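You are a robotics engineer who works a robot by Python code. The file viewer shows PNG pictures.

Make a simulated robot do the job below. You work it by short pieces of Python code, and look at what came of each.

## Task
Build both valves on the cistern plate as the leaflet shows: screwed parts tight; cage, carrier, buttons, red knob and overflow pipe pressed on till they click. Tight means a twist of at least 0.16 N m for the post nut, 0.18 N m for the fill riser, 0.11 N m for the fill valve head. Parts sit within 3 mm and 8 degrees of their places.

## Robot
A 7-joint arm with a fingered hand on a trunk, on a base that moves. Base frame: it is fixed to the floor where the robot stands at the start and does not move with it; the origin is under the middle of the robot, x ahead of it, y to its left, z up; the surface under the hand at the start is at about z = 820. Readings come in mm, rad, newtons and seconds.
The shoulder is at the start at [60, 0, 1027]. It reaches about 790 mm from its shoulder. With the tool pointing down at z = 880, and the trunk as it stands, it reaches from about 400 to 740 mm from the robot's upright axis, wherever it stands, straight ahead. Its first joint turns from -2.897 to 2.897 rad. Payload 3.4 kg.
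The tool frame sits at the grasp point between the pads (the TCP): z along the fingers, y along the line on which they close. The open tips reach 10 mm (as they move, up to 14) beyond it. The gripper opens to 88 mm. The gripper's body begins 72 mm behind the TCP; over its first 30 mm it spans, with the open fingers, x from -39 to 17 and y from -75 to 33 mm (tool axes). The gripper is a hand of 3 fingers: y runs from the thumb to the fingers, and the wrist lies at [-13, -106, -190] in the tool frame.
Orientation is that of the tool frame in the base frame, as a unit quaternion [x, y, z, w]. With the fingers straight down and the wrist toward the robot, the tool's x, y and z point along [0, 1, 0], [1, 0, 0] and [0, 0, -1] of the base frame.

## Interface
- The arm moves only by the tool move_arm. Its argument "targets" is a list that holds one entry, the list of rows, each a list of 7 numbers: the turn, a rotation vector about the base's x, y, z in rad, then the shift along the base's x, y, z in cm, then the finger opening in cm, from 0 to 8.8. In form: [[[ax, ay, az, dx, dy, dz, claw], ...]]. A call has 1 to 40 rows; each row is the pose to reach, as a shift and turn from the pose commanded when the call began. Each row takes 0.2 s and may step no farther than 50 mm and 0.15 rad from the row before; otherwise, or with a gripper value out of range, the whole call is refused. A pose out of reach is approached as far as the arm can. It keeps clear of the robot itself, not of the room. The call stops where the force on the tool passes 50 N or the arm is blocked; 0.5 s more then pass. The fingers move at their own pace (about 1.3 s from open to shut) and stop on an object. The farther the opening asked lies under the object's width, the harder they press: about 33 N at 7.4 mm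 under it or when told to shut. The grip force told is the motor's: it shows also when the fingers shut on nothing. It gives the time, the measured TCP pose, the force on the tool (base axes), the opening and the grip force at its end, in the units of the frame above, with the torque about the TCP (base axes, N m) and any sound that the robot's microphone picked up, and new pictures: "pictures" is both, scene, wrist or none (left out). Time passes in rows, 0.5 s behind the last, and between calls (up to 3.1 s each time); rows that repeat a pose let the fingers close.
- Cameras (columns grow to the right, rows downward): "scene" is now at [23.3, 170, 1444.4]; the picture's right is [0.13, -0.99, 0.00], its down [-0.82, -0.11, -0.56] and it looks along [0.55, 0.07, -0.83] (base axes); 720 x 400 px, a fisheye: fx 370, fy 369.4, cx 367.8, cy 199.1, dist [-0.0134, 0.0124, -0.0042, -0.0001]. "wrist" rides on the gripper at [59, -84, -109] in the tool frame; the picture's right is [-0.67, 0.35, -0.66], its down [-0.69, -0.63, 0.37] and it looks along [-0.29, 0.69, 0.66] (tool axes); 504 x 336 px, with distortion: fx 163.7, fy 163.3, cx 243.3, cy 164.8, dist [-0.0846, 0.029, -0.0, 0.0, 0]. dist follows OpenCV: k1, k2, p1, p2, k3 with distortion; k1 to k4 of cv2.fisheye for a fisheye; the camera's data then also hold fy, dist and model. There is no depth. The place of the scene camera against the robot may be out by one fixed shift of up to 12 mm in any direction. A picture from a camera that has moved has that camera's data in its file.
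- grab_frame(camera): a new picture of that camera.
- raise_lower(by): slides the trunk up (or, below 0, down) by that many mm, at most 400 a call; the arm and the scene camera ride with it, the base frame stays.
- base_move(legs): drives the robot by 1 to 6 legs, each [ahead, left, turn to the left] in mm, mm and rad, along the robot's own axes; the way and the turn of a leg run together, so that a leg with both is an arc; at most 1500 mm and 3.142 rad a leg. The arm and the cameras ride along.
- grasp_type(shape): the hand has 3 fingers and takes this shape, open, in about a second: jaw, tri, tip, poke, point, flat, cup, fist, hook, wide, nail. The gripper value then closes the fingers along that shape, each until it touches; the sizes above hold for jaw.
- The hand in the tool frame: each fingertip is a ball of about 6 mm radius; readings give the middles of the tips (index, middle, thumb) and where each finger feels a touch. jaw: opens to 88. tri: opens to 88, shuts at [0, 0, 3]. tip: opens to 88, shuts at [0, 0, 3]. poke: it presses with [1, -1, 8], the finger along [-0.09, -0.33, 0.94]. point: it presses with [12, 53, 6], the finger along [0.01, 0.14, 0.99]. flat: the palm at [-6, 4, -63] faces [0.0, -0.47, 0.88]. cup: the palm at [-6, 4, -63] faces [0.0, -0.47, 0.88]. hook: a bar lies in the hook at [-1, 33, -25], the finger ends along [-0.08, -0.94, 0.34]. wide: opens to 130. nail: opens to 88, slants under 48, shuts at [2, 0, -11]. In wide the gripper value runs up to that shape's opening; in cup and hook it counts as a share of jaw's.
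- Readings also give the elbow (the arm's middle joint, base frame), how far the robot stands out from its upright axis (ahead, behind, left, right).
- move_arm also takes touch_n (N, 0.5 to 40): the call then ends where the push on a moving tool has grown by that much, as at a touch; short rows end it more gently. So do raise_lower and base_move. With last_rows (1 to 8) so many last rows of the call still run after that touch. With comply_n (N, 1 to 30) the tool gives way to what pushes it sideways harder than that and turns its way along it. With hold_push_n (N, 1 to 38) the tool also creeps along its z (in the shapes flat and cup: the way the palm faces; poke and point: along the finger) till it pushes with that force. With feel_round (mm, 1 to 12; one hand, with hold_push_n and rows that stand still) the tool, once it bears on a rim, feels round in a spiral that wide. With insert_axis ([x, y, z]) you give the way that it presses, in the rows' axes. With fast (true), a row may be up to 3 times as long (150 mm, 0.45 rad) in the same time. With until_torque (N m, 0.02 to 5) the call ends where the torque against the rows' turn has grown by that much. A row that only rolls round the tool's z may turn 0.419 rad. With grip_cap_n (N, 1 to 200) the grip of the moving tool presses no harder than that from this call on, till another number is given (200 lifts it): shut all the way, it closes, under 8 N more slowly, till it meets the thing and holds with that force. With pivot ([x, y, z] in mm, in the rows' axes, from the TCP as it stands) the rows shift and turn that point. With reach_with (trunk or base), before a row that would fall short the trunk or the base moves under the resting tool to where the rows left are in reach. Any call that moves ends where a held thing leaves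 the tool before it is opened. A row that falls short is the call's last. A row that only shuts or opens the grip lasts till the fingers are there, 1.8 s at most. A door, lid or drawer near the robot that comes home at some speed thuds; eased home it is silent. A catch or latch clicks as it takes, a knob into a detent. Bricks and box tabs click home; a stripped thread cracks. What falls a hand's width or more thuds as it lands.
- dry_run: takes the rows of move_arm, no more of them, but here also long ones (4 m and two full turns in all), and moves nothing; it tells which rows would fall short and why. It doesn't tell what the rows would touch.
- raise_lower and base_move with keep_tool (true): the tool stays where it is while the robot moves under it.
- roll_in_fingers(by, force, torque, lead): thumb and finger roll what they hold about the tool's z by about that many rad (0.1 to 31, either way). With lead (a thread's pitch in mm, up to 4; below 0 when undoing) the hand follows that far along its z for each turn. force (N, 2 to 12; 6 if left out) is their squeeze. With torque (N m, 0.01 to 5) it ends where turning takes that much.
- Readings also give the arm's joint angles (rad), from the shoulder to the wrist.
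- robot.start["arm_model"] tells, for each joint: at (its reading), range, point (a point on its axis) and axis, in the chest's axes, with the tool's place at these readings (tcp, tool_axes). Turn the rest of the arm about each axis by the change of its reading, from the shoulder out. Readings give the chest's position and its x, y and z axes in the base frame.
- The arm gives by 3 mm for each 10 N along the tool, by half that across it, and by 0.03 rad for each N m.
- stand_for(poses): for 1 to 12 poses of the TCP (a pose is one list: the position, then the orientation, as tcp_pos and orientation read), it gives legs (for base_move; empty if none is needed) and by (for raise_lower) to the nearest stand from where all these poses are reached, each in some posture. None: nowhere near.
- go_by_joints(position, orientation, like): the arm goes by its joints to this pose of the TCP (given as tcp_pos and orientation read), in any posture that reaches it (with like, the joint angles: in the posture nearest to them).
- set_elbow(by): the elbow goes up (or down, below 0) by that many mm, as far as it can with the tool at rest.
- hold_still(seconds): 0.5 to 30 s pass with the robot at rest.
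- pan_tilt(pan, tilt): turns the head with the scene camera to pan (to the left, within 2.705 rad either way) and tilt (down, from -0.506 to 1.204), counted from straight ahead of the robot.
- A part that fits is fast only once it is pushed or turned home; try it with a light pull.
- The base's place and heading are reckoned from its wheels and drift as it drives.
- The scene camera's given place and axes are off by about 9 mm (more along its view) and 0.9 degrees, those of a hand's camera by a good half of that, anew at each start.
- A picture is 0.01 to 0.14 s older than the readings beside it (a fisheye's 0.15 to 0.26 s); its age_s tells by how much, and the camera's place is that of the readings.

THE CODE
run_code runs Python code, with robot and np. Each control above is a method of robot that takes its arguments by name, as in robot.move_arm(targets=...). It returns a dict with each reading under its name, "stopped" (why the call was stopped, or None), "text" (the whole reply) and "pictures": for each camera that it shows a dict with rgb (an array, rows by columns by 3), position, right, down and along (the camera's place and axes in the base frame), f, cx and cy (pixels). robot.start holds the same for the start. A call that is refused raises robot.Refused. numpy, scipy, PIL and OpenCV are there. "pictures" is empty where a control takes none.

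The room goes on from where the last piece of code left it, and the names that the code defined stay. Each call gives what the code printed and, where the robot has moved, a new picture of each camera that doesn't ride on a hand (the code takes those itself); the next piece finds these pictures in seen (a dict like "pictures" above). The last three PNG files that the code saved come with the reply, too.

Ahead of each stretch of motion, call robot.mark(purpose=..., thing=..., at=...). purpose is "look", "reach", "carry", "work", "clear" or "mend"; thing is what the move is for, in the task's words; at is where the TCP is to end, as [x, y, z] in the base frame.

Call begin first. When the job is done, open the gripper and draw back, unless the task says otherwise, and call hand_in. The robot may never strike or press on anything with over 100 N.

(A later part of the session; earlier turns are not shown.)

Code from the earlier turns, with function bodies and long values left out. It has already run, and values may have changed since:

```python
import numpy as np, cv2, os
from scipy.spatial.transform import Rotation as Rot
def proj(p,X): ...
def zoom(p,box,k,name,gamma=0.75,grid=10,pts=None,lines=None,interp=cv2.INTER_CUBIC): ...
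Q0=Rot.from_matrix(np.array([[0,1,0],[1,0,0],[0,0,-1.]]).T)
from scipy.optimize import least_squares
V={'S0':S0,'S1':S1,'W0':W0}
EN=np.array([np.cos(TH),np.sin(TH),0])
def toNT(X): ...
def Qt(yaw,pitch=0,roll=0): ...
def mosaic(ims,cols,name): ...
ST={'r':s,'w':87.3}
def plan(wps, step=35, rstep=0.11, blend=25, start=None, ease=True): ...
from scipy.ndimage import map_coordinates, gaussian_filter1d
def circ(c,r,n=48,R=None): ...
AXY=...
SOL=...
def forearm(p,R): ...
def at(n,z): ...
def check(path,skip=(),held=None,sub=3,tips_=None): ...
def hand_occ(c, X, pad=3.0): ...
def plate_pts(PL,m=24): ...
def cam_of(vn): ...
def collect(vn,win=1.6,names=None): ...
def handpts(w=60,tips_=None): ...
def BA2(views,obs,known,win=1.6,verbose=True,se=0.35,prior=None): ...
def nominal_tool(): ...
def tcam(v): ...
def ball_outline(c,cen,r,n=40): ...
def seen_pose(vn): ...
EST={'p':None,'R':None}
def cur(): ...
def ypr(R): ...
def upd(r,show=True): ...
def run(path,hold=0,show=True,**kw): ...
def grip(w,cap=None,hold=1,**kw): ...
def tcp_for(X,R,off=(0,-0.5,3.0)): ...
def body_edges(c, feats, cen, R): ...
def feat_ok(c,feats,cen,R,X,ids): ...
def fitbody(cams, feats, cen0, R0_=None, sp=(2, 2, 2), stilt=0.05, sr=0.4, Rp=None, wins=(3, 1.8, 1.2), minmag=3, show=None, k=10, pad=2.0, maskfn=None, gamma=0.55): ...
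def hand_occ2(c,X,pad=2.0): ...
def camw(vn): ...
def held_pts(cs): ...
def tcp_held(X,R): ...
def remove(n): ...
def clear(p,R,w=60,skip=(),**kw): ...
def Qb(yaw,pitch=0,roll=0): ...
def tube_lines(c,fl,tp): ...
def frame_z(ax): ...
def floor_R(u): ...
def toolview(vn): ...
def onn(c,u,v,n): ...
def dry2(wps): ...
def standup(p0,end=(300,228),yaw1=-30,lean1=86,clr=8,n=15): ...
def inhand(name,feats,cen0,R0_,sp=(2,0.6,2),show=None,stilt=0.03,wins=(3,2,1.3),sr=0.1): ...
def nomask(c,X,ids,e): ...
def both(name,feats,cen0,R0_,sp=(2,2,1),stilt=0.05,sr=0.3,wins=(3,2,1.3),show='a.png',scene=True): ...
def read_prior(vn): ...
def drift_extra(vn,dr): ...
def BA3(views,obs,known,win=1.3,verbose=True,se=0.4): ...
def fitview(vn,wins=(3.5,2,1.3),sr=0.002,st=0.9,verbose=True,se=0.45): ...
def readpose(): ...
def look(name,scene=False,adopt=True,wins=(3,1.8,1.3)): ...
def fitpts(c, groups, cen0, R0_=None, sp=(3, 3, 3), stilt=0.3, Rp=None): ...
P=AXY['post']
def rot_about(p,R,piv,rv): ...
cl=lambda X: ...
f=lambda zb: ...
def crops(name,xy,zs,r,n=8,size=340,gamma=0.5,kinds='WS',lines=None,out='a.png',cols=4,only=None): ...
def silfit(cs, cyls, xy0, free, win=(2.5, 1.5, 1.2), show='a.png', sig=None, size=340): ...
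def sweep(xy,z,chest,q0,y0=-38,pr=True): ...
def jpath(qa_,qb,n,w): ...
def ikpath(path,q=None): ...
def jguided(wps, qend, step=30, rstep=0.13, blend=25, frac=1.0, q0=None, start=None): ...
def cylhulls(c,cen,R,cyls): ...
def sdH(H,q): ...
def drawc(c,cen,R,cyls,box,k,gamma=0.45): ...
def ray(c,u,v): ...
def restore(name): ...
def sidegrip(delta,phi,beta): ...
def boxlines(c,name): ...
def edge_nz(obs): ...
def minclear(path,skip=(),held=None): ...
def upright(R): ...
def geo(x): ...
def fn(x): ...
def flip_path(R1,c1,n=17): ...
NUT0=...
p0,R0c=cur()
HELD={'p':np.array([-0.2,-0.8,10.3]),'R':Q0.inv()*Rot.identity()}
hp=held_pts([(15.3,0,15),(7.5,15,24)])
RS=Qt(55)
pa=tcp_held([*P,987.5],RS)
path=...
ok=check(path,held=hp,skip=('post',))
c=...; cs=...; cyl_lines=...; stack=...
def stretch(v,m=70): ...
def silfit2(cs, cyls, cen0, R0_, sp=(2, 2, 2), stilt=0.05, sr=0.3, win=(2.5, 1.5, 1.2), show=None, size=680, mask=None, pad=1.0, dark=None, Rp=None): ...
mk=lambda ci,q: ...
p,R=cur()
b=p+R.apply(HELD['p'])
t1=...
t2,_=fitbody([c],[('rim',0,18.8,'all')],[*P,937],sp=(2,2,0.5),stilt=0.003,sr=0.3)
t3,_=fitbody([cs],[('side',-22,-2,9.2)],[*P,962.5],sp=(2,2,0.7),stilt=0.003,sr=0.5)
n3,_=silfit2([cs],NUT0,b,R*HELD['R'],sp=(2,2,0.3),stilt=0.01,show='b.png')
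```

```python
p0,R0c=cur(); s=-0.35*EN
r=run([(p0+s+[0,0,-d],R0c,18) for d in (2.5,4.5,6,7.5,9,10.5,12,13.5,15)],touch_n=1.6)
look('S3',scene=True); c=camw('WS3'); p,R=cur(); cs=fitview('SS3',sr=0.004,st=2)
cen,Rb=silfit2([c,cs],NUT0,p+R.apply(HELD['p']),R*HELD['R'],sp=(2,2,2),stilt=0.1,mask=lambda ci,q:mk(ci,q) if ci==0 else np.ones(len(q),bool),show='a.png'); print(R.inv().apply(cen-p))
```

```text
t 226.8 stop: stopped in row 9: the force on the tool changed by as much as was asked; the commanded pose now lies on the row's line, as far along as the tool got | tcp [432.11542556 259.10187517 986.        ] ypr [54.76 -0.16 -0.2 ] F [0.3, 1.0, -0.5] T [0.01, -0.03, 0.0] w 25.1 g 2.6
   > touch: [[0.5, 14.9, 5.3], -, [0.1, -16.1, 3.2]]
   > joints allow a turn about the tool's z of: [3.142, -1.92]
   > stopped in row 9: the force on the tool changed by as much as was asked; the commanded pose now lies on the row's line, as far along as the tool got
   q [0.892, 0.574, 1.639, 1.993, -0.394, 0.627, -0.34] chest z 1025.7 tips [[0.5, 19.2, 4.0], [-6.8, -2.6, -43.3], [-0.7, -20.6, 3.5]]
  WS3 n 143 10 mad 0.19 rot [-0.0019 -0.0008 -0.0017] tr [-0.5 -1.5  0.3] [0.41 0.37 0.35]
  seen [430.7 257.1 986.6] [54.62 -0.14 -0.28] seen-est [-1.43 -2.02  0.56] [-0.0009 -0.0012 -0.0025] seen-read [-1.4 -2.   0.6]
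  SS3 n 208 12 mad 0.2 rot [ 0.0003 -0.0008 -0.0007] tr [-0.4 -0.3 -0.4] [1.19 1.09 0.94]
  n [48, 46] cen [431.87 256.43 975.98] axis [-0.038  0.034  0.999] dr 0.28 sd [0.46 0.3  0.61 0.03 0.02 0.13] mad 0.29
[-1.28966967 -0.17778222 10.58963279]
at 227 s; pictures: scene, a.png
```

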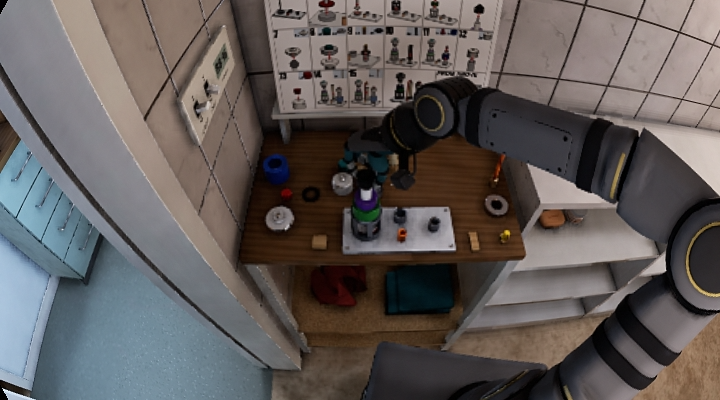

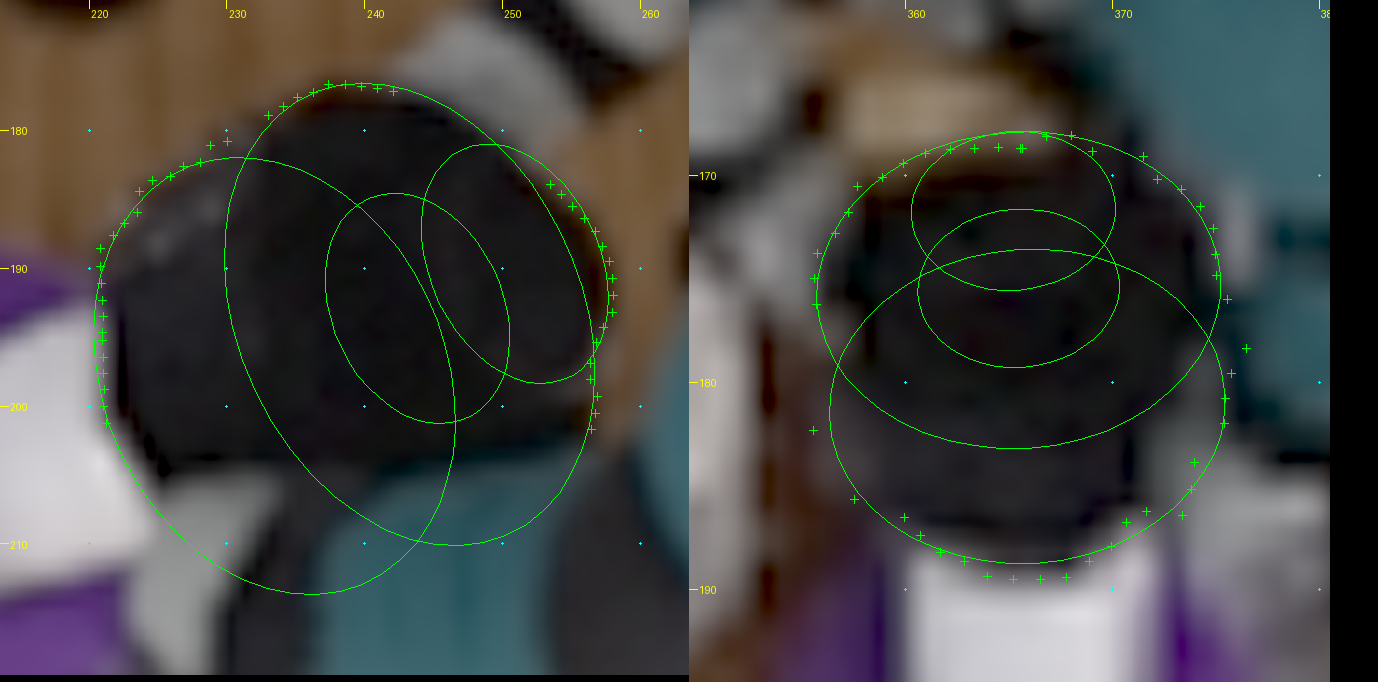

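```python
robot.mark(purpose='work',thing='post nut',at=[float(v) for v in cur()[0]-[0,0,4]])
r=upd(robot.roll_in_fingers(by=12.6,force=6,torque=0.2,lead=1.75)); EST['p'],EST['R']=readpose()
look('T3',scene=True); c=camw('WT3'); p,R=cur(); cs=fitview('ST3',sr=0.004,st=2)
cen,Rb=silfit2([c,cs],NUT0,[*P,973],Rot.identity(),sp=(.4,.4,4),stilt=0.05,mask=lambda ci,q:mk(ci,q) if ci==0 else np.ones(len(q),bool),show='a.png'); print(R.inv().apply(cen-p))
```

```text
t 270.5 stop: None | tcp [430.81542556 259.20187517 982.2       ] ypr [54.76 -0.16 -0.2 ] F [0.6, -0.2, -0.4] T [-0.02, 0.0, 0.0] w 30.8 g 0.1
   > fingers rolled: 12.584
   > strokes: 22
   q [0.885, 0.574, 1.628, 1.998, -0.396, 0.616, -0.34] chest z 1025.7 tips [[9.1, 22.4, 4.1], [-6.4, -2.5, -38.0], [-9.1, -23.2, 3.0]]
  WT3 n 139 10 mad 0.19 rot [-0.0009 -0.0005 -0.0025] tr [ 0.4 -1.8  0. ] [0.4  0.38 0.34]
  seen [431.  256.8 982.9] [54.63 -0.16 -0.22] seen-est [ 0.21 -2.4   0.75] [-0.0001 -0.0003 -0.0023] seen-read [ 0.2 -2.4  0.7]
  ST3 n 205 12 mad 0.22 rot [ 0.0001 -0.0011 -0.0004] tr [-0.6 -0.2 -0.4] [1.2  1.1  0.94]
  n [51, 49] cen [432.65 256.56 971.8 ] axis [-0.017  0.049  0.999] dr 0.21 sd [0.39 0.24 0.52 0.02 0.02 0.11] mad 0.23
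[-1.54792661  0.37168245 11.15544073]
at 271 s; pictures: scene, a.png
```

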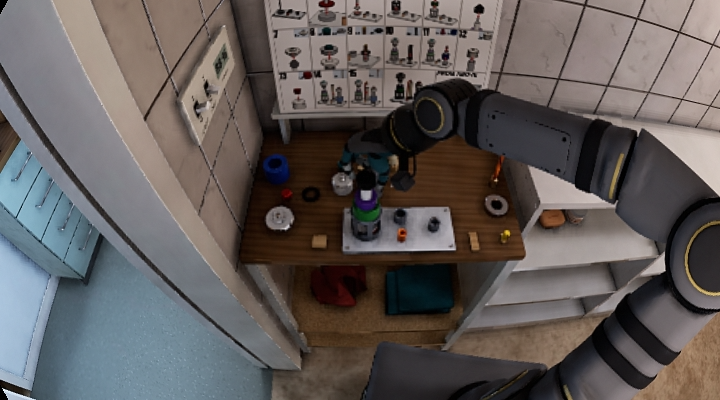

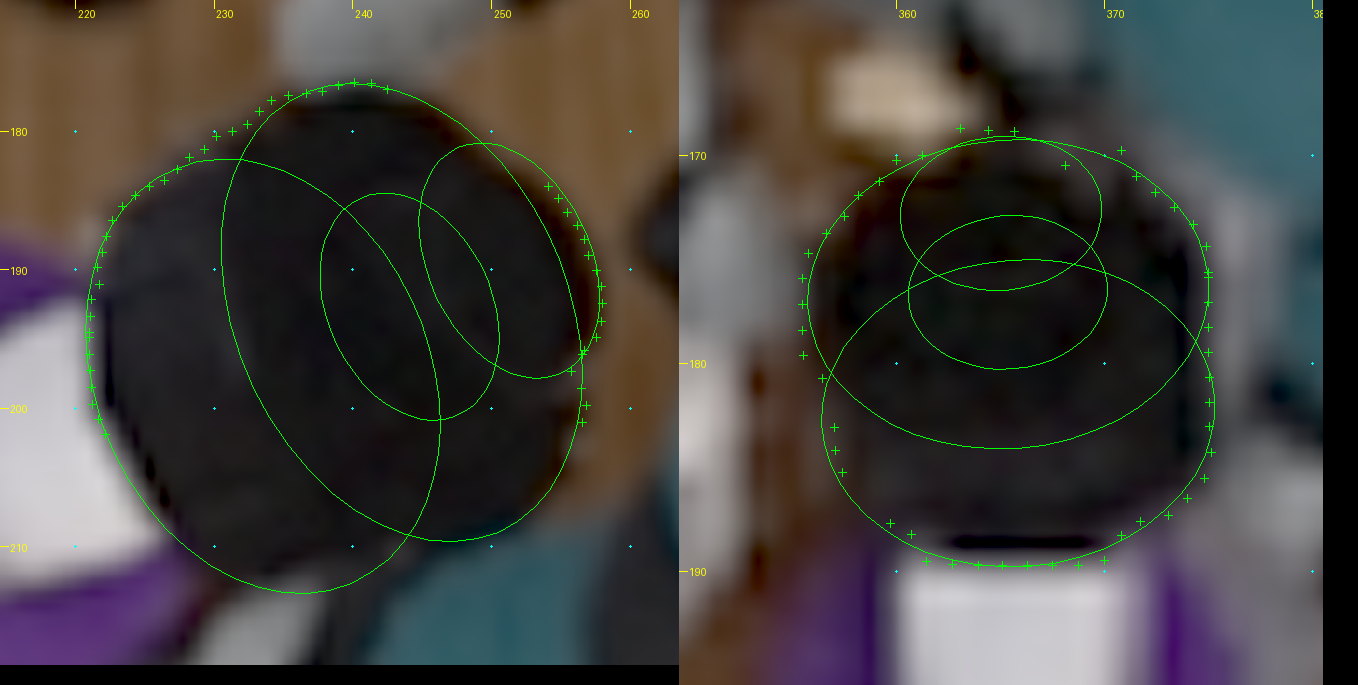

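```python
r=upd(robot.roll_in_fingers(by=12.6,force=6,torque=0.2,lead=2.0)); EST['p'],EST['R']=readpose(); print(r['text'])
look('U3',scene=True); c=camw('WU3'); p,R=cur(); cs=fitview('SU3',sr=0.004,st=2)
cen,Rb=silfit2([c,cs],NUT0,[*P,970],Rot.identity(),sp=(.4,.4,4),stilt=0.05,mask=lambda ci,q:mk(ci,q) if ci==0 else np.ones(len(q),bool),show='a.png'); print(R.inv().apply(cen-p))
```

```text
t 306.4 stop: the twist at the wrist rose to the torque asked for | tcp [429.61542556 258.90187517 980.6       ] ypr [54.62 -0.09 -0.45] F [0.1, -0.8, -0.8] T [0.05, 0.0, 0.02] w 50.8 g 0.0
   > fingers rolled: 6.702
   > strokes: 11
   > stopped: the twist at the wrist rose to the torque asked for
   q [0.883, 0.564, 1.625, 2.007, -0.396, 0.604, -0.337] chest z 1025.7 tips [[-0.2, 29.4, 2.1], [-6.8, -2.9, -40.3], [-0.4, -31.2, 3.0]]
clock: 306.4
tcp_pos: [428.6, 258.2, 980.6]
orientation: [0.197, 0.98, 0.0, 0.004]
ft_force: [0.1, -0.8, -0.8]
wrist_torque: [0.05, 0.0, 0.02]
width: 50.8
grasp_force: 0.0
shape: tip
fingertips: [[-0.2, 29.4, 2.1], [-6.8, -2.9, -40.3], [-0.4, -31.2, 3.0]]
joint angles: [0.883, 0.564, 1.625, 2.007, -0.396, 0.604, -0.337]
elbow: [213.7, -82.2, 1248.7]
trunk travel left (down, up): [-499.0, 91.0]
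robot x, y, heading: [40.8, 1.8, -0.004]
stands out: [426.0, 265.0, 305.0, 263.0]
chest position: [37.9, 2.9, 1025.7]
chest axes: [[1.0, -0.0044, 0.0003], [0.0044, 1.0, -0.0006], [-0.0003, 0.0006, 1.0]]
head pan, tilt: [0.199, 0.922]
fingers rolled: 6.702
strokes: 11
stopped: the twist at the wrist rose to the torque asked for
  WU3 n 140 10 mad 0.17 rot [-0.0008 -0.0003 -0.0014] tr [ 0.3 -1.  -0.5] [0.4  0.36 0.33]
  seen [429.7 257.6 980.3] [54.58 -0.08 -0.54] seen-est [ 0.09 -1.27 -0.25] [-0.0007 -0.0015 -0.0007] seen-read [ 0.1 -1.3 -0.3]
  SU3 n 207 12 mad 0.21 rot [ 0.0003 -0.0012 -0.0005] tr [-0.9 -0.5 -0.4] [1.19 1.1  0.94]
  n [42, 48] cen [432.32 256.52 970.5 ] axis [-0.02   0.012  1.   ] dr 0.03 sd [0.37 0.24 0.5  0.02 0.02 0.1 ] mad 0.22
[-2.74512824 -0.03134835  9.87387413]
at 306 s; pictures: scene, a.png
```

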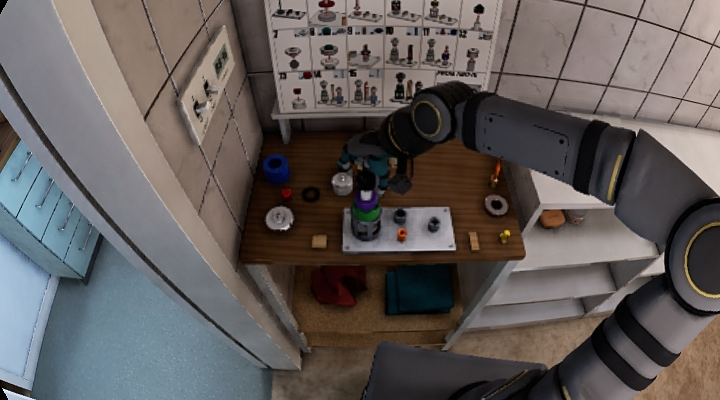

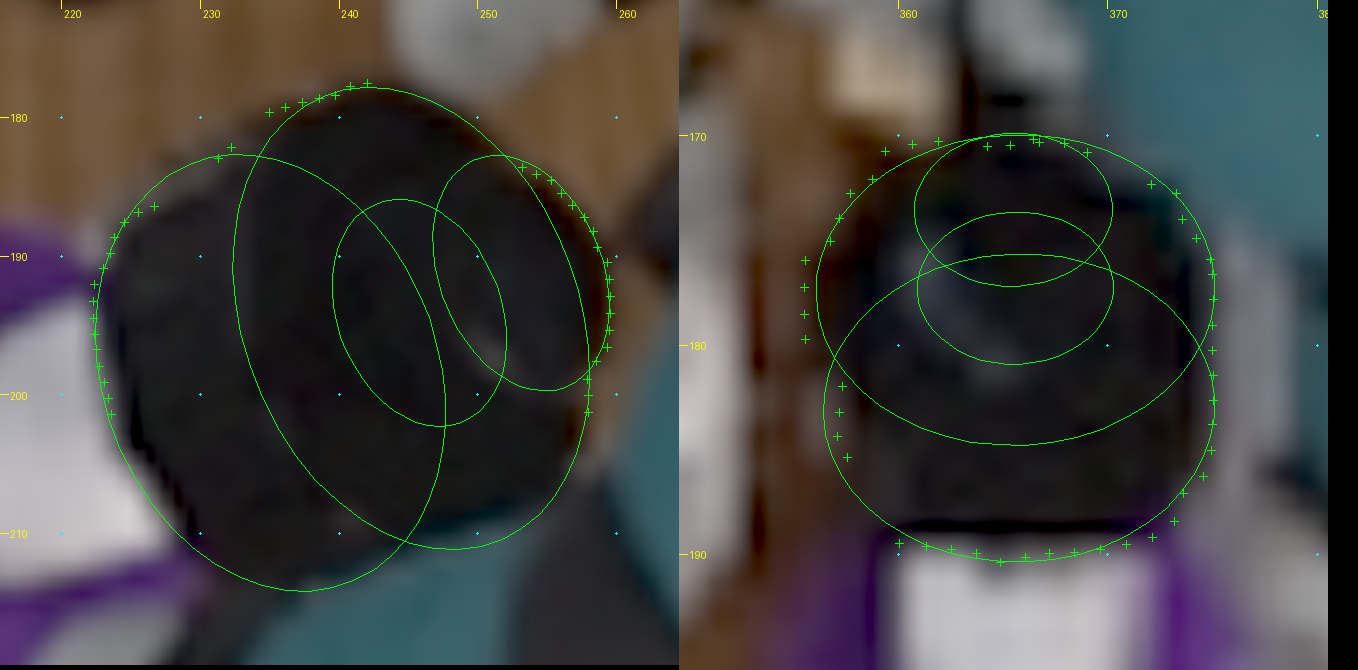

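```python
ST['w']=50; p0,R0c=cur(); p1=p0+R0c.apply([-2.2,0,0])+[0,0,0.3]
robot.mark(purpose='work',thing='post nut',at=[float(v) for v in p1])
r=run([(p1,R0c,40),(p1,R0c,18)],grip_cap_n=22)
piv=np.r_[P,p1[2]]; piv=p1+R0c.apply([-0.4,0,0])
path=[(*rot_about(p1,R0c,piv,np.array([0,0,-a])),18) for a in np.cumsum([0.07]*3+[0.05]*12)]
r=run(path,until_torque=0.2)
```

```text
t 307.9 stop: None | tcp [430.31542556 258.40187517 980.3       ] ypr [54.87 -0.11 -0.56] F [-1.2, 1.8, 0.9] T [-0.02, 0.0, 0.04] w 23.6 g 21.5
   > touch: [[-1.2, 14.2, 3.0], -, [0.4, -17.4, 2.5]]
   > joints allow a turn about the tool's z of: [3.316, -2.094]
   q [0.88, 0.569, 1.621, 2.004, -0.398, 0.607, -0.344] chest z 1025.7 tips [[-0.3, 16.9, 2.7], [-7.2, -3.2, -45.6], [-1.2, -20.2, 2.6]]
   read-est [-1.4  1.6 -0.4] [ 0.0003 -0.0005  0.005 ]
t 312.5 stop: stopped in row 13: the torque grew by the amount asked; the commanded pose is now the measured one | tcp [431.71542556 258.90187517 980.8       ] ypr [18.95 -0.12 -0.46] F [2.9, -0.1, 0.6] T [-0.01, 0.04, 0.3] w 21.8 g 18.4
   > touch: [[-1.1, 13.8, 2.9], -, [-1.5, -15.4, 1.5]]
   > joints allow a turn about the tool's z of: [2.618, -2.618]
   > stopped in row 13: the torque grew by the amount asked; the commanded pose is now the measured one
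   q [1.312, 0.117, 2.016, 2.112, -0.415, 0.463, 0.428] chest z 1025.7 tips [[-0.4, 17.2, 2.4], [-7.0, -1.5, -49.4], [-1.2, -20.2, 2.6]]
at 312 s; pictures: scene
```

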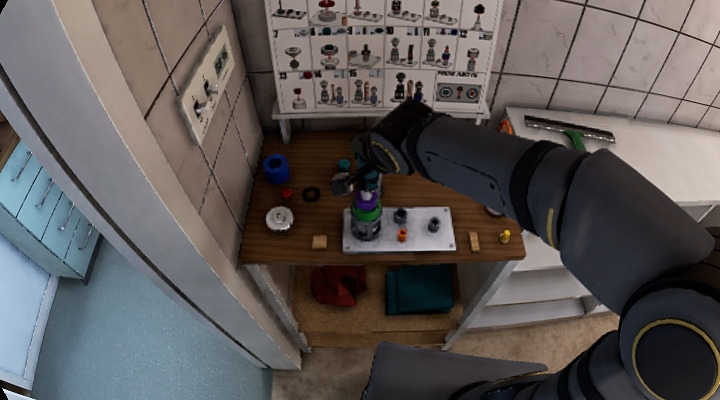

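```python
SOL['nut2']=[(15.3,970,985),(7.5,985,994.3)]; AXY['nut2']=P.copy()
print(crops('carrier',AXY['carrier'],(820,850),30,n=8,gamma=0.9,out='a.png'))
print(crops('chrome',AXY['chrome'],(820,840),28,n=8,gamma=0.7,out='b.png'))
print(crops('teal',AXY['teal'],(820,842),14,n=8,gamma=0.55,out='c.png'))
```

```text
['WI', 'WW2', 'WA3', 'WN2', 'WQ2', 'WV2', 'WE', 'WK2']
['WD3', 'WC3', 'WA', 'WL2', 'WH', 'WB', 'WG', 'WK2']
['WU2', 'WT2', 'WO3', 'WP3', 'WQ3', 'WL3', 'WM3', 'WK3']
at 312 s; pictures: a.png, b.png, c.png
```

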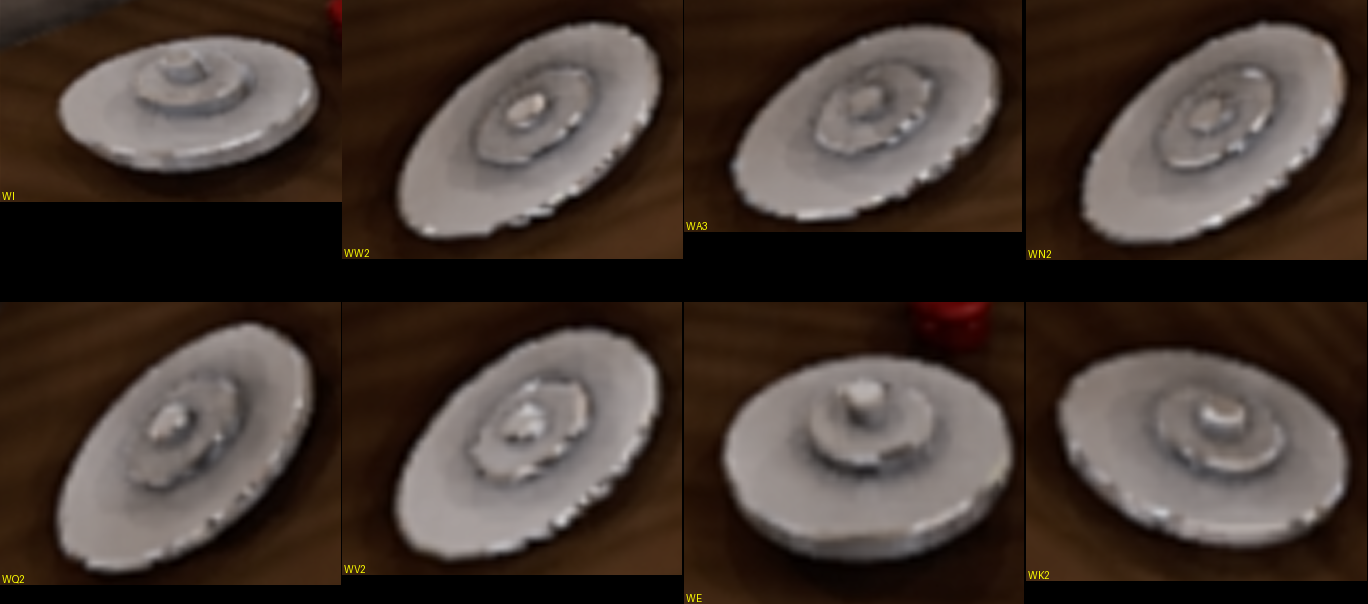

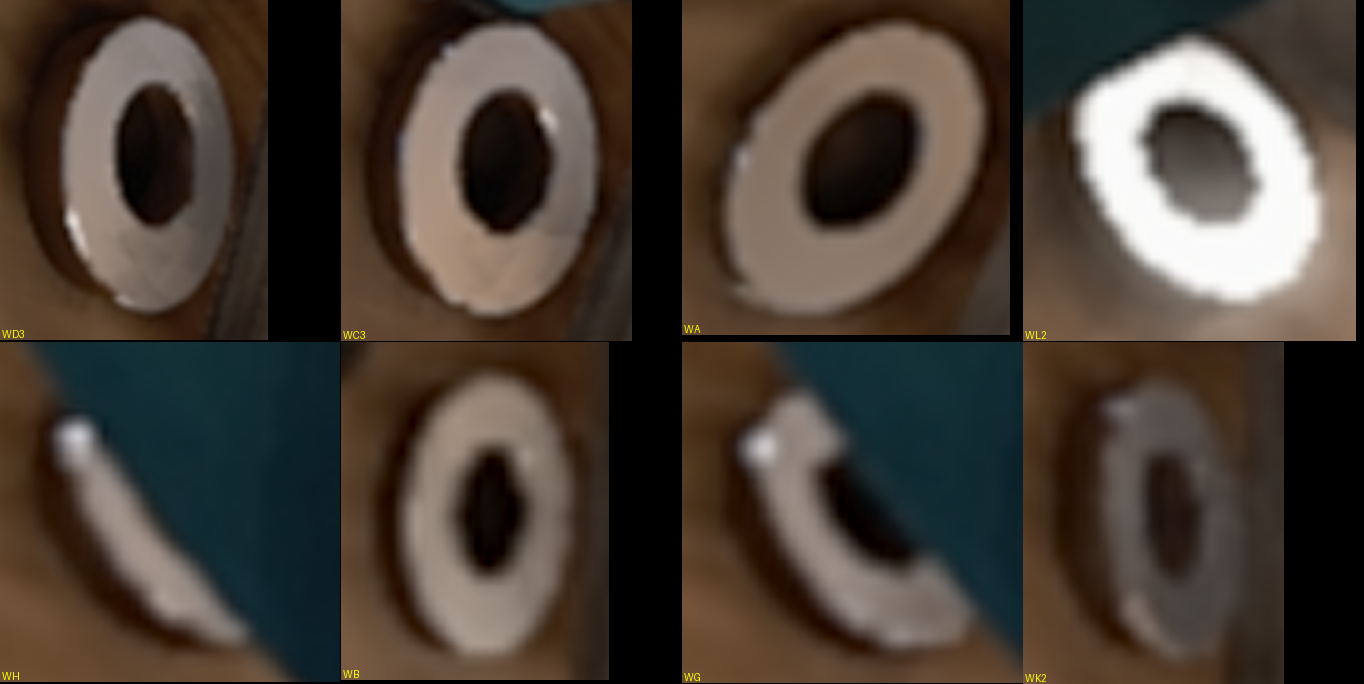

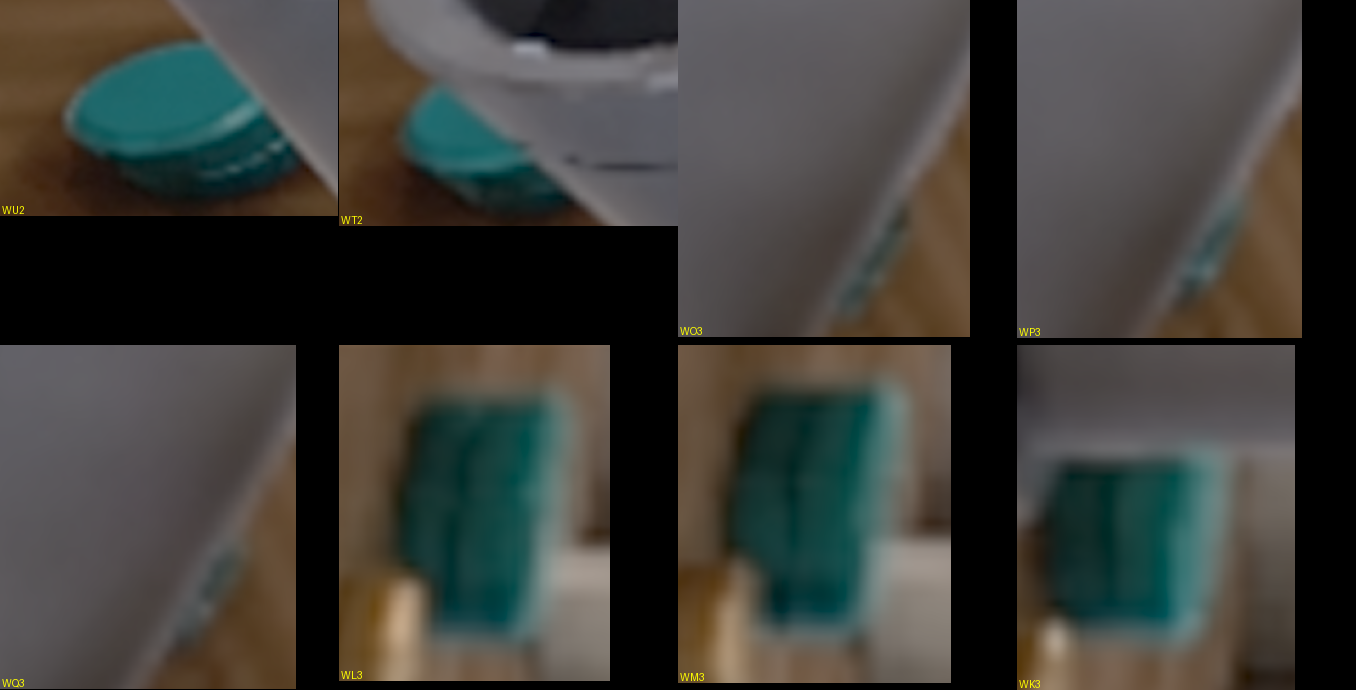

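```python
cs_=[cam_of(v) for v in ('WI','WE','WK2','WW2','WA3','WQ2')]
xy,C=silfit(cs_,[[27.8,831,838.9]],AXY['carrier'],[0,1,2],show=None)
CARR=[(27.8,831-838.9,0),(12,0,4),(3.5,4,10)]
mosaic([drawc(c_,np.r_[xy,838.9],Rot.identity(),CARR,(*(u-w_),*(u+w_)),230/w_,0.9) for c_ in cs_[:3] for u,w_ in [(proj(c_,np.r_[xy,840][None])[0],np.ptp(proj(c_,circ([*xy,839],30,16)),axis=0).max()/2)]],3,'a.png')
p0,R0c=cur(); print(ypr(R0c))
for yaw in (20,30,40,50):
    R=Qt(yaw); pg=tcp_for([*xy,835],R,(0,0,3)); print(yaw,clear(pg,R,70,skip=('carrier',),top=4))
```

```text
xy [414.34 428.98] cyls [[27.8, 832.0, 839.0]] sd [0.03 0.05 0.03 0.09 0.08] mad 0.1605507408512774
[18.95 -0.12 -0.46]
20 ([('table', 8.5), ('knob', 17.9), ('frame', 22.7), ('wallL', 24.7)], 428)
30 ([('table', 8.5), ('knob', 24.1), ('under', 29.5), ('wallL', 41.1)], 424)
40 ([('table', 8.5), ('under', 29.5), ('knob', 31.0), ('wallL', 36.4)], 425)
50 ([('table', 8.5), ('under', 29.5), ('wallL', 32.5), ('knob', 38.2)], 429)
at 312 s; pictures: a.png
```

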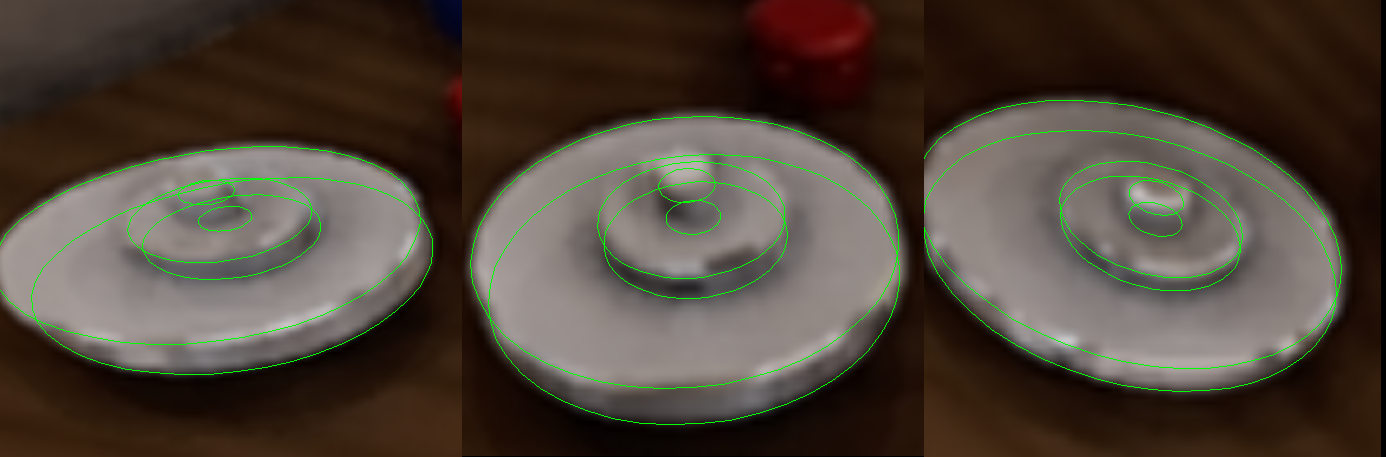

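```python
AXY['carrier']=xy.copy(); SOL['carrier']=[(28,832,839),(12,820,844),(4,844,851)]
RC=Qt(35); pg=tcp_for(at('carrier',835.6),RC,(-0.3,-0.5,3)); pre=pg+[0,0,30]
w0=ST['w']; ST['w']=44
path=[(p0,R0c,44)]+plan([(p0+[0,0,32],R0c,54),(p0+[-6,55,34],Qt(25),70),(pre+[2,-12,40],RC,72),(pre,RC,72)],step=34,blend=22,start=(p0,R0c)); ST['w']=w0
ok=check(path,skip=('nut2',)); print(minclear(path[2:]))
if ok[0]>6 and ok[1]:
    robot.mark(purpose='reach',thing='carrier',at=[float(v) for v in pg])
    r=run(path); look('V3',scene=True); c=camw('WV3')
    F_car=[('rim',0,27.8,'far'),('rim',-6.7,27.8,'near')]
    cen,Rb=fitbody([c],F_car,at('carrier',839),sp=(2,2,0.3),stilt=0.005,sr=0.3,show='a.png')
    zoom(c,(0,0,504,336),2.5,'b.png',grid=50,gamma=0.6)
```

```text
rows 11 D 345 426 [('post', (8.1, 0)), ('piston', (12.2, 0)), ('carrier', (24.2, 10)), ('purple2', (35.3, 0)), ('wallL', (38.0, 10))] | every row is in reach
(23.1, 'nut2')
t 316.4 stop: None | tcp [413.21542556 430.00187517 867.5       ] ypr [34.79  0.15  0.07] F [0.2, 1.1, -0.3] T [-0.01, 0.0, 0.02] w 72.0 g 0.0
   > joints allow a turn about the tool's z of: [1.745, -1.745]
   q [1.58, -0.698, 2.344, 1.73, 1.072, 0.389, -0.688] chest z 1025.3 tips [[0.1, 41.1, 4.0], [-6.8, -2.5, -39.5], [0.6, -43.9, 1.6]]
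   read-est [-1.2  0.5 -1.1] [-0.0011  0.0026 -0.0036]
  WV3 n 58 4 mad 0.13 rot [-0.0019 -0.     -0.0004] tr [-0.3 -1.7 -0.1] [0.35 0.4  0.42]
  seen [412.7 428.4 866.9] [34.68  0.23 -0.06] seen-est [-1.71 -1.13 -1.73] [-0.0037  0.002  -0.0056] seen-read [-0.5 -1.6 -0.6]
  fit n [46] mad 0.11 cen [414.29 428.94 839.01] [0.27 0.15 0.29] tilt deg(x,y) [-0.1 -0.1] [0.3 0.3] dr [0.   0.03]
at 316 s; pictures: scene, a.png, b.png
```

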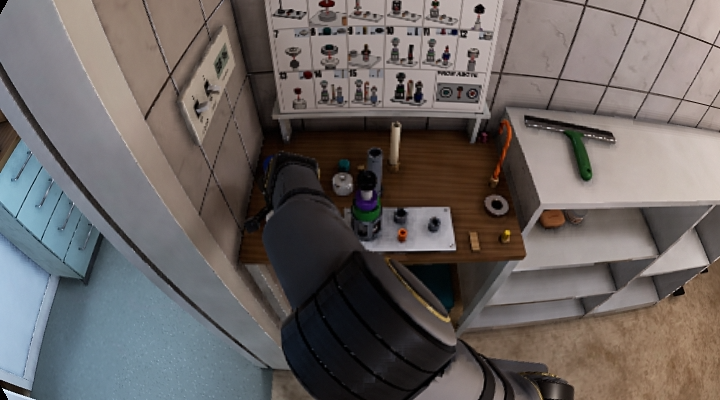

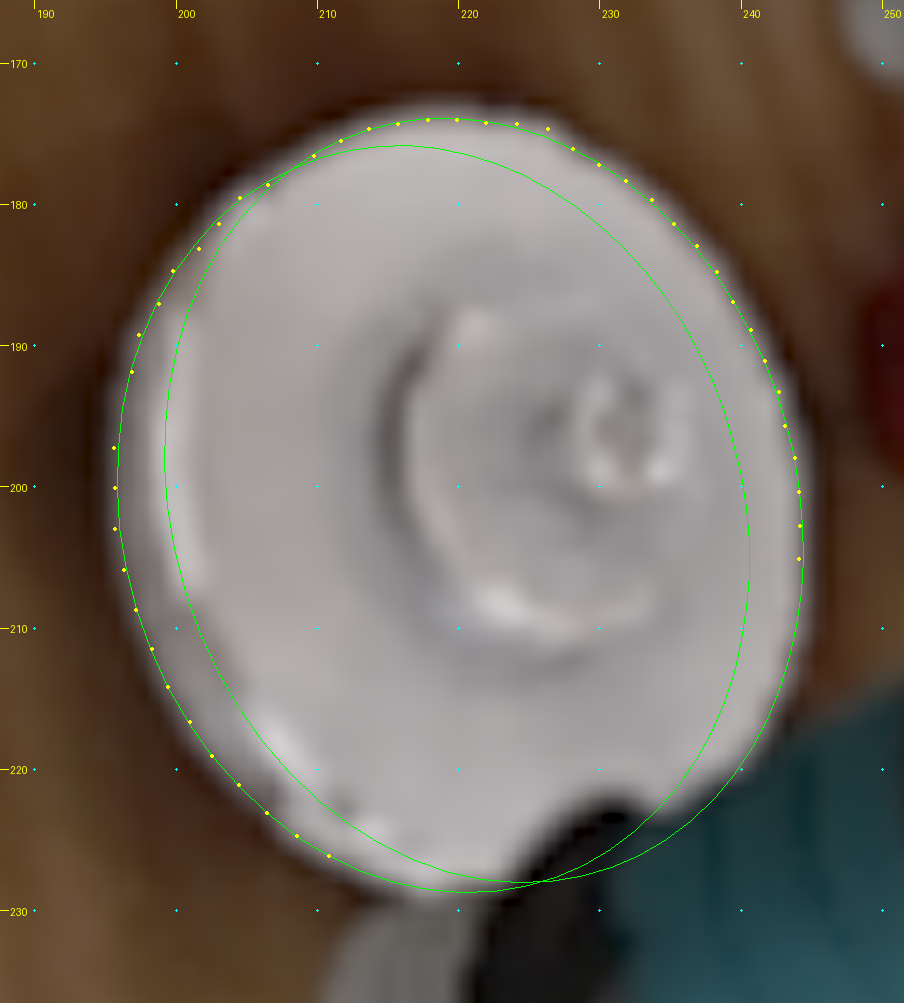

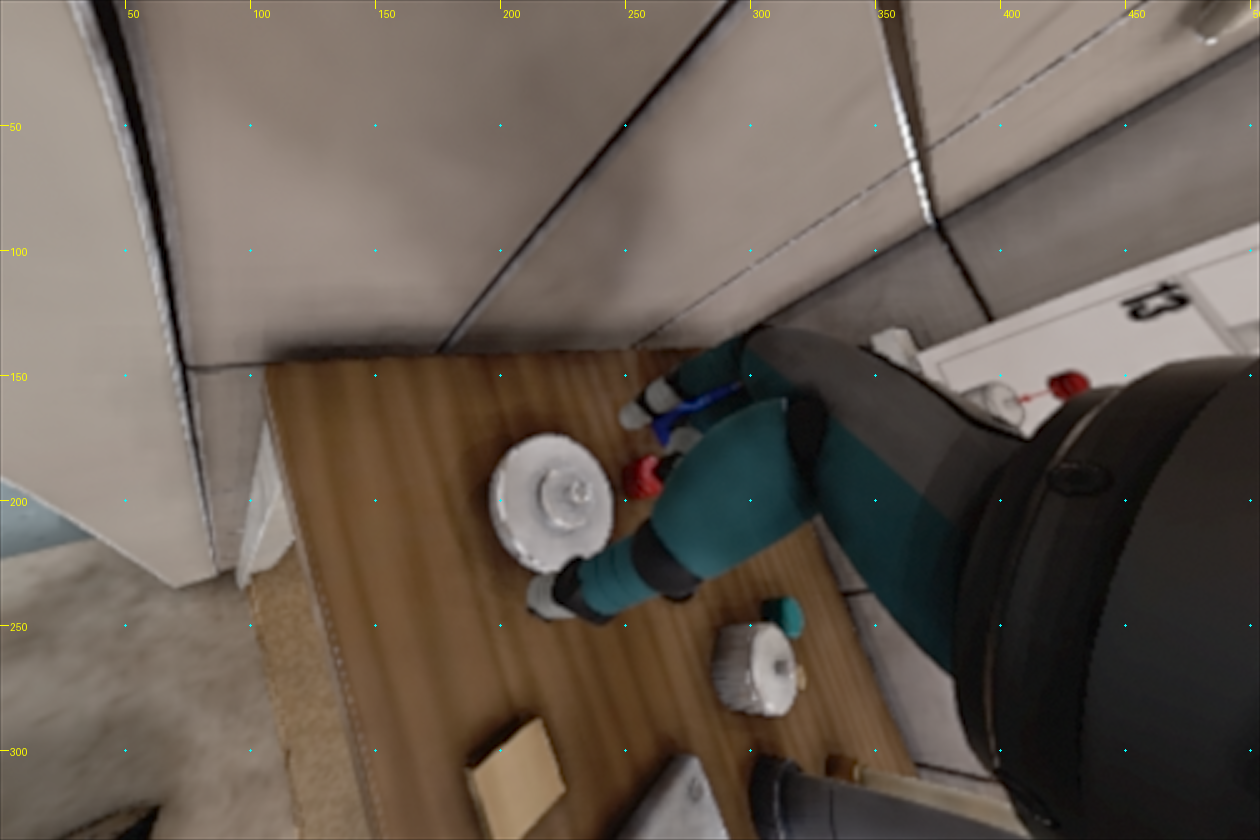

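```python
pg=tcp_for(np.r_[cen[:2],835.8],RC,(-0.3,-0.5,3))
path=plan([(pg,RC,68)],step=15); ok=check(path,skip=('carrier',))
r=run(path); look('W3'); c=camw('WW3')
cen,Rb=fitbody([c],F_car,at('carrier',839),sp=(2,2,0.3),stilt=0.005,sr=0.3,show='a.png'); p,R=cur(); print(R.inv().apply(cen-p))
```

```text
rows 4 D 424 424 [('table', (9.3, 3)), ('knob', (28.0, 3)), ('under', (30.3, 3)), ('wallL', (38.3, 3)), ('frame', (50.8, 0))] | every row is in reach
t 317.8 stop: None | tcp [416.31542556 429.50187517 839.7       ] ypr [35.16 -0.13  0.3 ] F [-0.1, -0.5, -1.0] T [0.02, 0.01, 0.02] w 66.5 g 0.1
   > joints allow a turn about the tool's z of: [1.745, -1.745]
   q [1.588, -0.78, 2.342, 1.726, 1.299, 0.386, -0.874] chest z 1025.1 tips [[-0.6, 38.3, 2.6], [-7.1, -3.0, -38.8], [0.2, -40.5, 3.0]]
   read-est [ 1.9 -0.   0.9] [0.0052 0.0023 0.0027]
  WW3 n 58 4 mad 0.18 rot [-0.0022 -0.001   0.003 ] tr [ 0.  -0.4 -1.2] [0.34 0.37 0.37]
  seen [415.2 429.5 838.9] [35.3  -0.04  0.17] seen-est [0.82 0.01 0.12] [0.0026 0.0017 0.0052] seen-read [-1.1  0.  -0.8]
  fit n [38] mad 0.1 cen [414.57 429.16 838.95] [0.32 0.19 0.29] tilt deg(x,y) [-0.  0.] [0.3 0.3] dr [-0.05 -0.24]
[ 0.24695722 -0.70089739 -0.03024835]
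at 318 s; pictures: scene, a.png
```

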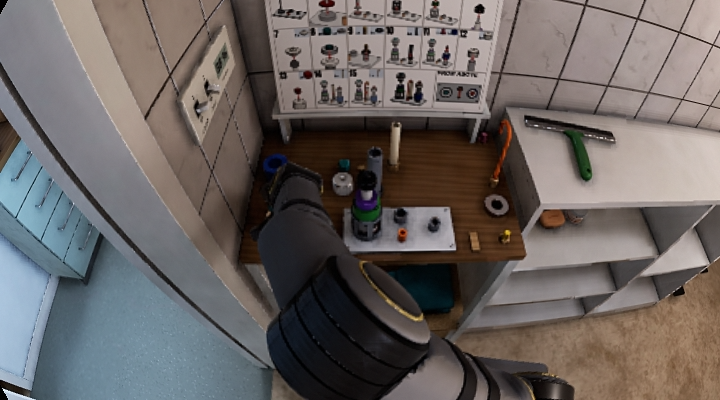

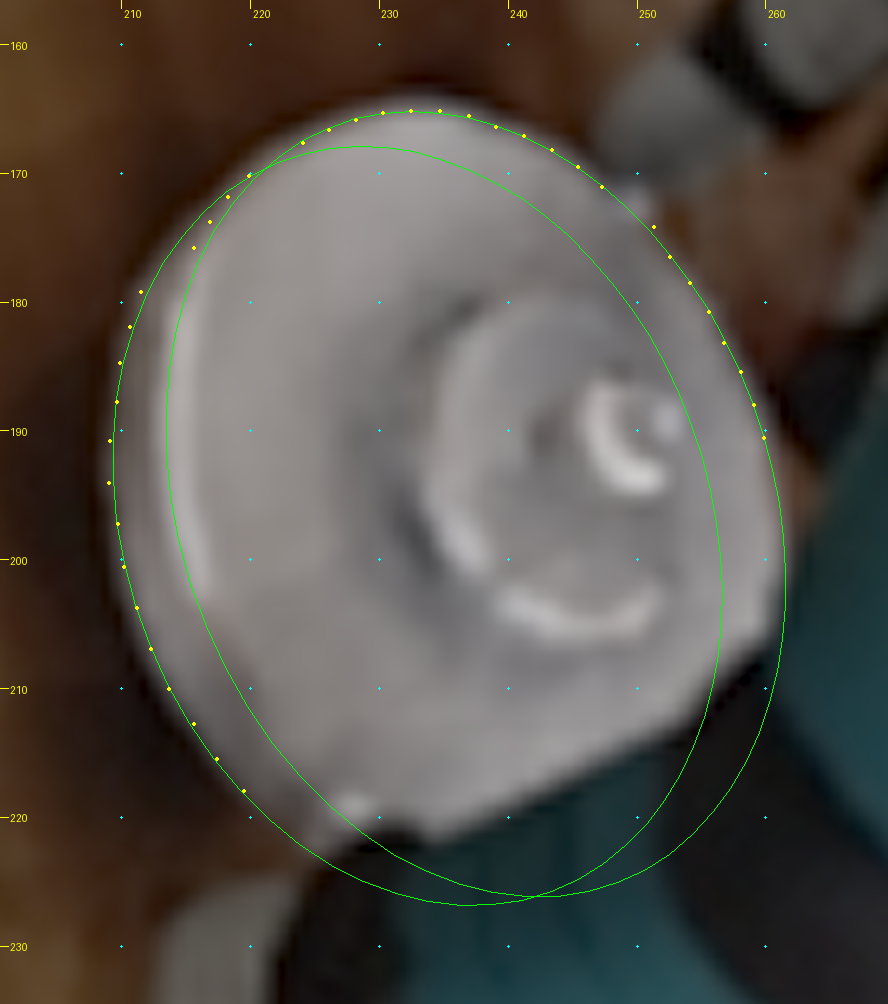

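```python
p0,R0c=cur(); remove('carrier')
r=grip(44,cap=3,hold=0)
robot.mark(purpose='carry',thing='carrier',at=[432.,257.,1004.])
r=run([(p0+[0,0,d],R0c,44) for d in (3,9,16)])
cen,Rb=inhand('X3',F_car,[0.2,-0.7,0],frame_z(np.array([0,0,-1.])),sp=(2,0.7,0.6),show='a.png')
```

```text
t 319.3 stop: None | tcp [416.31542556 429.50187517 839.6       ] ypr [35.16 -0.13  0.3 ] F [-0.6, -0.1, -0.7] T [-0.02, 0.03, 0.0] w 51.4 g 3.1
   > mean force: [-0.08, 0.01, -0.13]
   > touch: [[-0.6, 26.8, 3.6], -, [-0.6, -28.9, 2.4]]
   > joints allow a turn about the tool's z of: [1.745, -1.745]
   q [1.588, -0.78, 2.344, 1.726, 1.299, 0.386, -0.874] chest z 1025.1 tips [[0.0, 30.9, 2.7], [-7.9, -2.9, -44.3], [0.3, -34.1, 2.3]]
   read-est [ 1.1 -0.   0.7] [ 0.0026  0.0006 -0.0025]
t 320.6 stop: None | tcp [416.31542556 430.70187517 855.        ] ypr [35.16 -0.13  0.3 ] F [-0.8, -0.2, -0.4] T [-0.03, -0.01, -0.03] w 51.4 g 3.2
   > touch: [[0.6, 27.1, 2.8], -, [-0.6, -29.6, 1.5]]
   > joints allow a turn about the tool's z of: [1.745, -1.745]
   q [1.518, -0.796, 2.241, 1.724, 1.306, 0.45, -0.845] chest z 1027.2 tips [[0.0, 30.9, 2.7], [-7.9, -2.9, -44.3], [0.3, -34.1, 2.3]]
   read-est [1.1 1.2 0.1] [ 0.0026  0.0006 -0.0025]
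  fit n [37] mad 0.13 cen [-0.02 -0.75  0.2 ] [0.19 0.4  0.52] tilt deg(x,y) [1.5 0.8] [0.6 0.7] dr [-0.04  0.02]
   axis in tool [ 0.0262  0.0141 -0.9996]
at 321 s; pictures: scene, a.png
```

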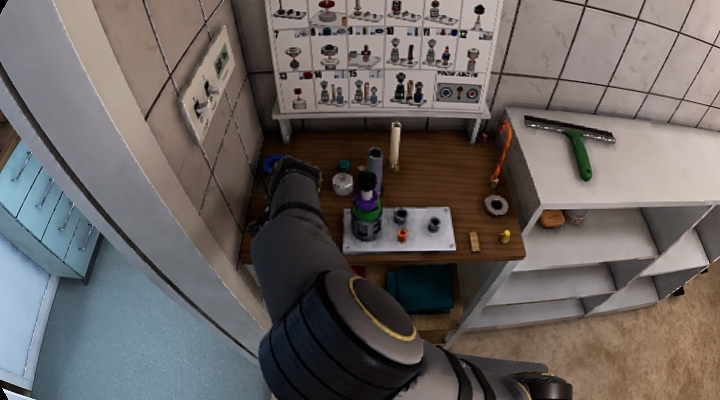

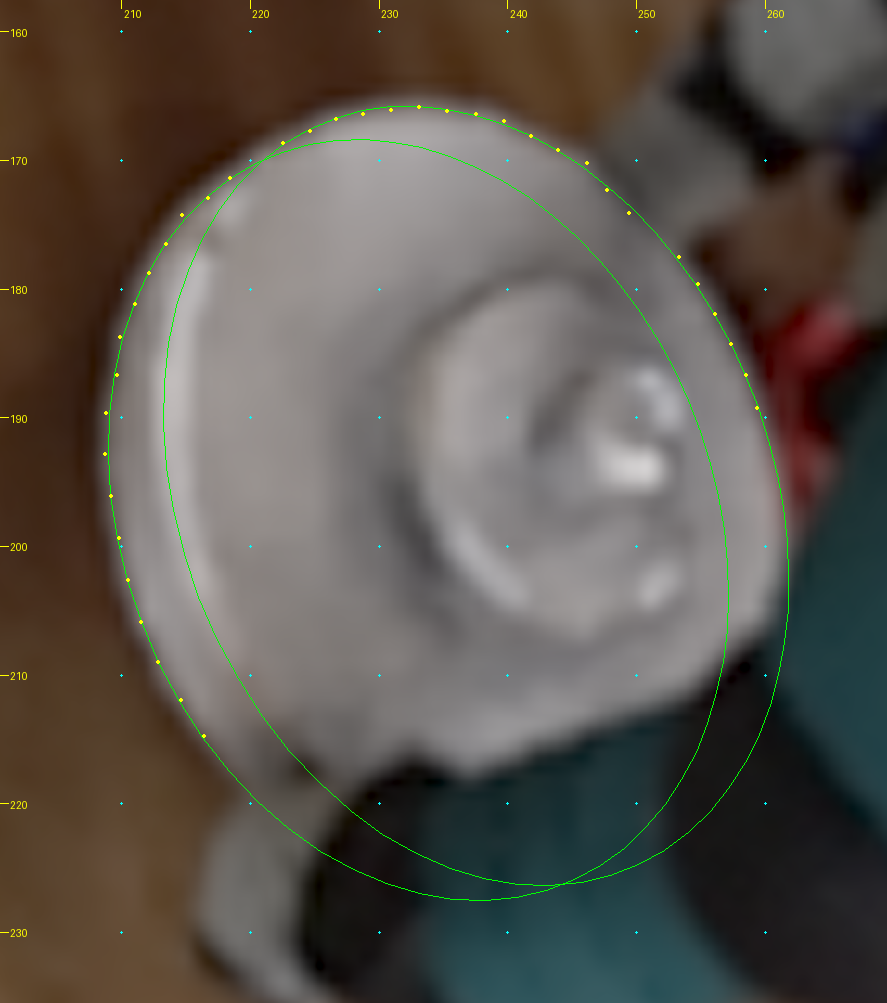

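```python
HELD={'p':cen.copy(),'R':frame_z(np.array([0.01,0.005,-1.]))}; hp=held_pts([(27.8,-7,0),(12,-19,-7)])
p0,R0c=cur(); RS=Qt(55); pa=tcp_held([*P,1017.5],RS)
path=plan([(p0+[2,-10,40],R0c,44),(np.array([424,335,1012.]),Qt(47),44),(pa+[-1,16,12],Qt(54),44),(pa+[0,0,5],RS,44),(pa,RS,44)],step=25,rstep=0.12,blend=18)
ok=check(path,held=hp,skip=('post','nut2')); print(minclear(path,held=hp), dry2(path+[(pa+[0,0,-16],RS,44)]))
if ok[0]>12 and ok[1]:
    r=run(path); look('Y3',scene=True); c=camw('WY3'); p,R=cur(); cs=fitview('SY3',sr=0.004,st=2)
    cen,Rb=fitbody([c,cs],F_car,p+R.apply(HELD['p']),R*HELD['R'],sp=(2,2,1),stilt=0.03,sr=0.15,show='a.png')
    hub=cen-Rb.apply([0,0,19]); print('hub',toNT(hub-[*P,0]),'in tool',R.inv().apply(cen-p),(R.inv()*Rb).apply([0,0,1]))
    v=proj(cs,np.r_[P,990][None])[0]
    mosaic([zoom(c,(175,160,265,250),7.7,None,gamma=0.6,lines=stack(c)+cyl_lines(c,np.r_[P,970.3],Rot.identity(),NUT0)),zoom(cs,(v[0]-30,v[1]-30,v[0]+30,v[1]+30),11.5,None,gamma=0.6,lines=stack(cs)+cyl_lines(cs,np.r_[P,970.3],Rot.identity(),NUT0))],2,'b.png')
```

```text
rows 13 D 386 424 [('table', (18.8, 0)), ('knob', (33.4, 0)), ('piston', (35.9, 12)), ('under', (39.8, 0)), ('wallL', (41.4, 0))] | every row is in reach
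(5.1, 'nut2') every row is in reach
t 323.8 stop: None | tcp [ 432.41542556  257.20187517 1020.4       ] ypr [54.87 -0.36 -0.05] F [0.1, -0.3, 0.1] T [-0.01, -0.03, 0.0] w 51.3 g 3.1
   > touch: [[0.3, 27.9, 2.9], -, [-1.0, -29.4, 2.1]]
   > joints allow a turn about the tool's z of: [0.0, -1.571]
   q [1.251, -0.084, 1.667, 1.922, 0.719, 0.827, -1.14] chest z 1027.2 tips [[0.0, 30.9, 2.7], [-7.9, -2.9, -44.3], [0.3, -34.1, 2.3]]
   read-est [ 0.  -0.2  2.7] [ 0.0055 -0.0031 -0.0023]
  WY3 n 131 10 mad 0.2 rot [-0.0004 -0.002  -0.0029] tr [ 0.3 -1.3 -0.1] [0.46 0.42 0.4 ]
  seen [ 432.7  256.2 1019.3] [54.65 -0.39 -0.12] seen-est [ 0.38 -1.19  1.64] [ 0.0056 -0.0045 -0.0061] seen-read [ 0.3 -1.  -1.1]
  SY3 n 163 9 mad 0.23 rot [ 0.001  -0.0007 -0.0006] tr [-0.6 -0.7  0. ] [1.34 1.27 1.07]
  fit n [38, 39] mad 0.15 cen [ 431.97  255.29 1019.92] [0.26 0.21 0.41] tilt deg(x,y) [-1.1  1. ] [0.5 0.7] dr [-0.02  0.01]
hub [  -0.14469273   -1.76647814 1000.92195535] in tool [ 0.35251894 -1.14729948 -0.58799455] [ 0.02308814  0.01607761 -0.99960415]
at 324 s; pictures: scene, a.png, b.png
```

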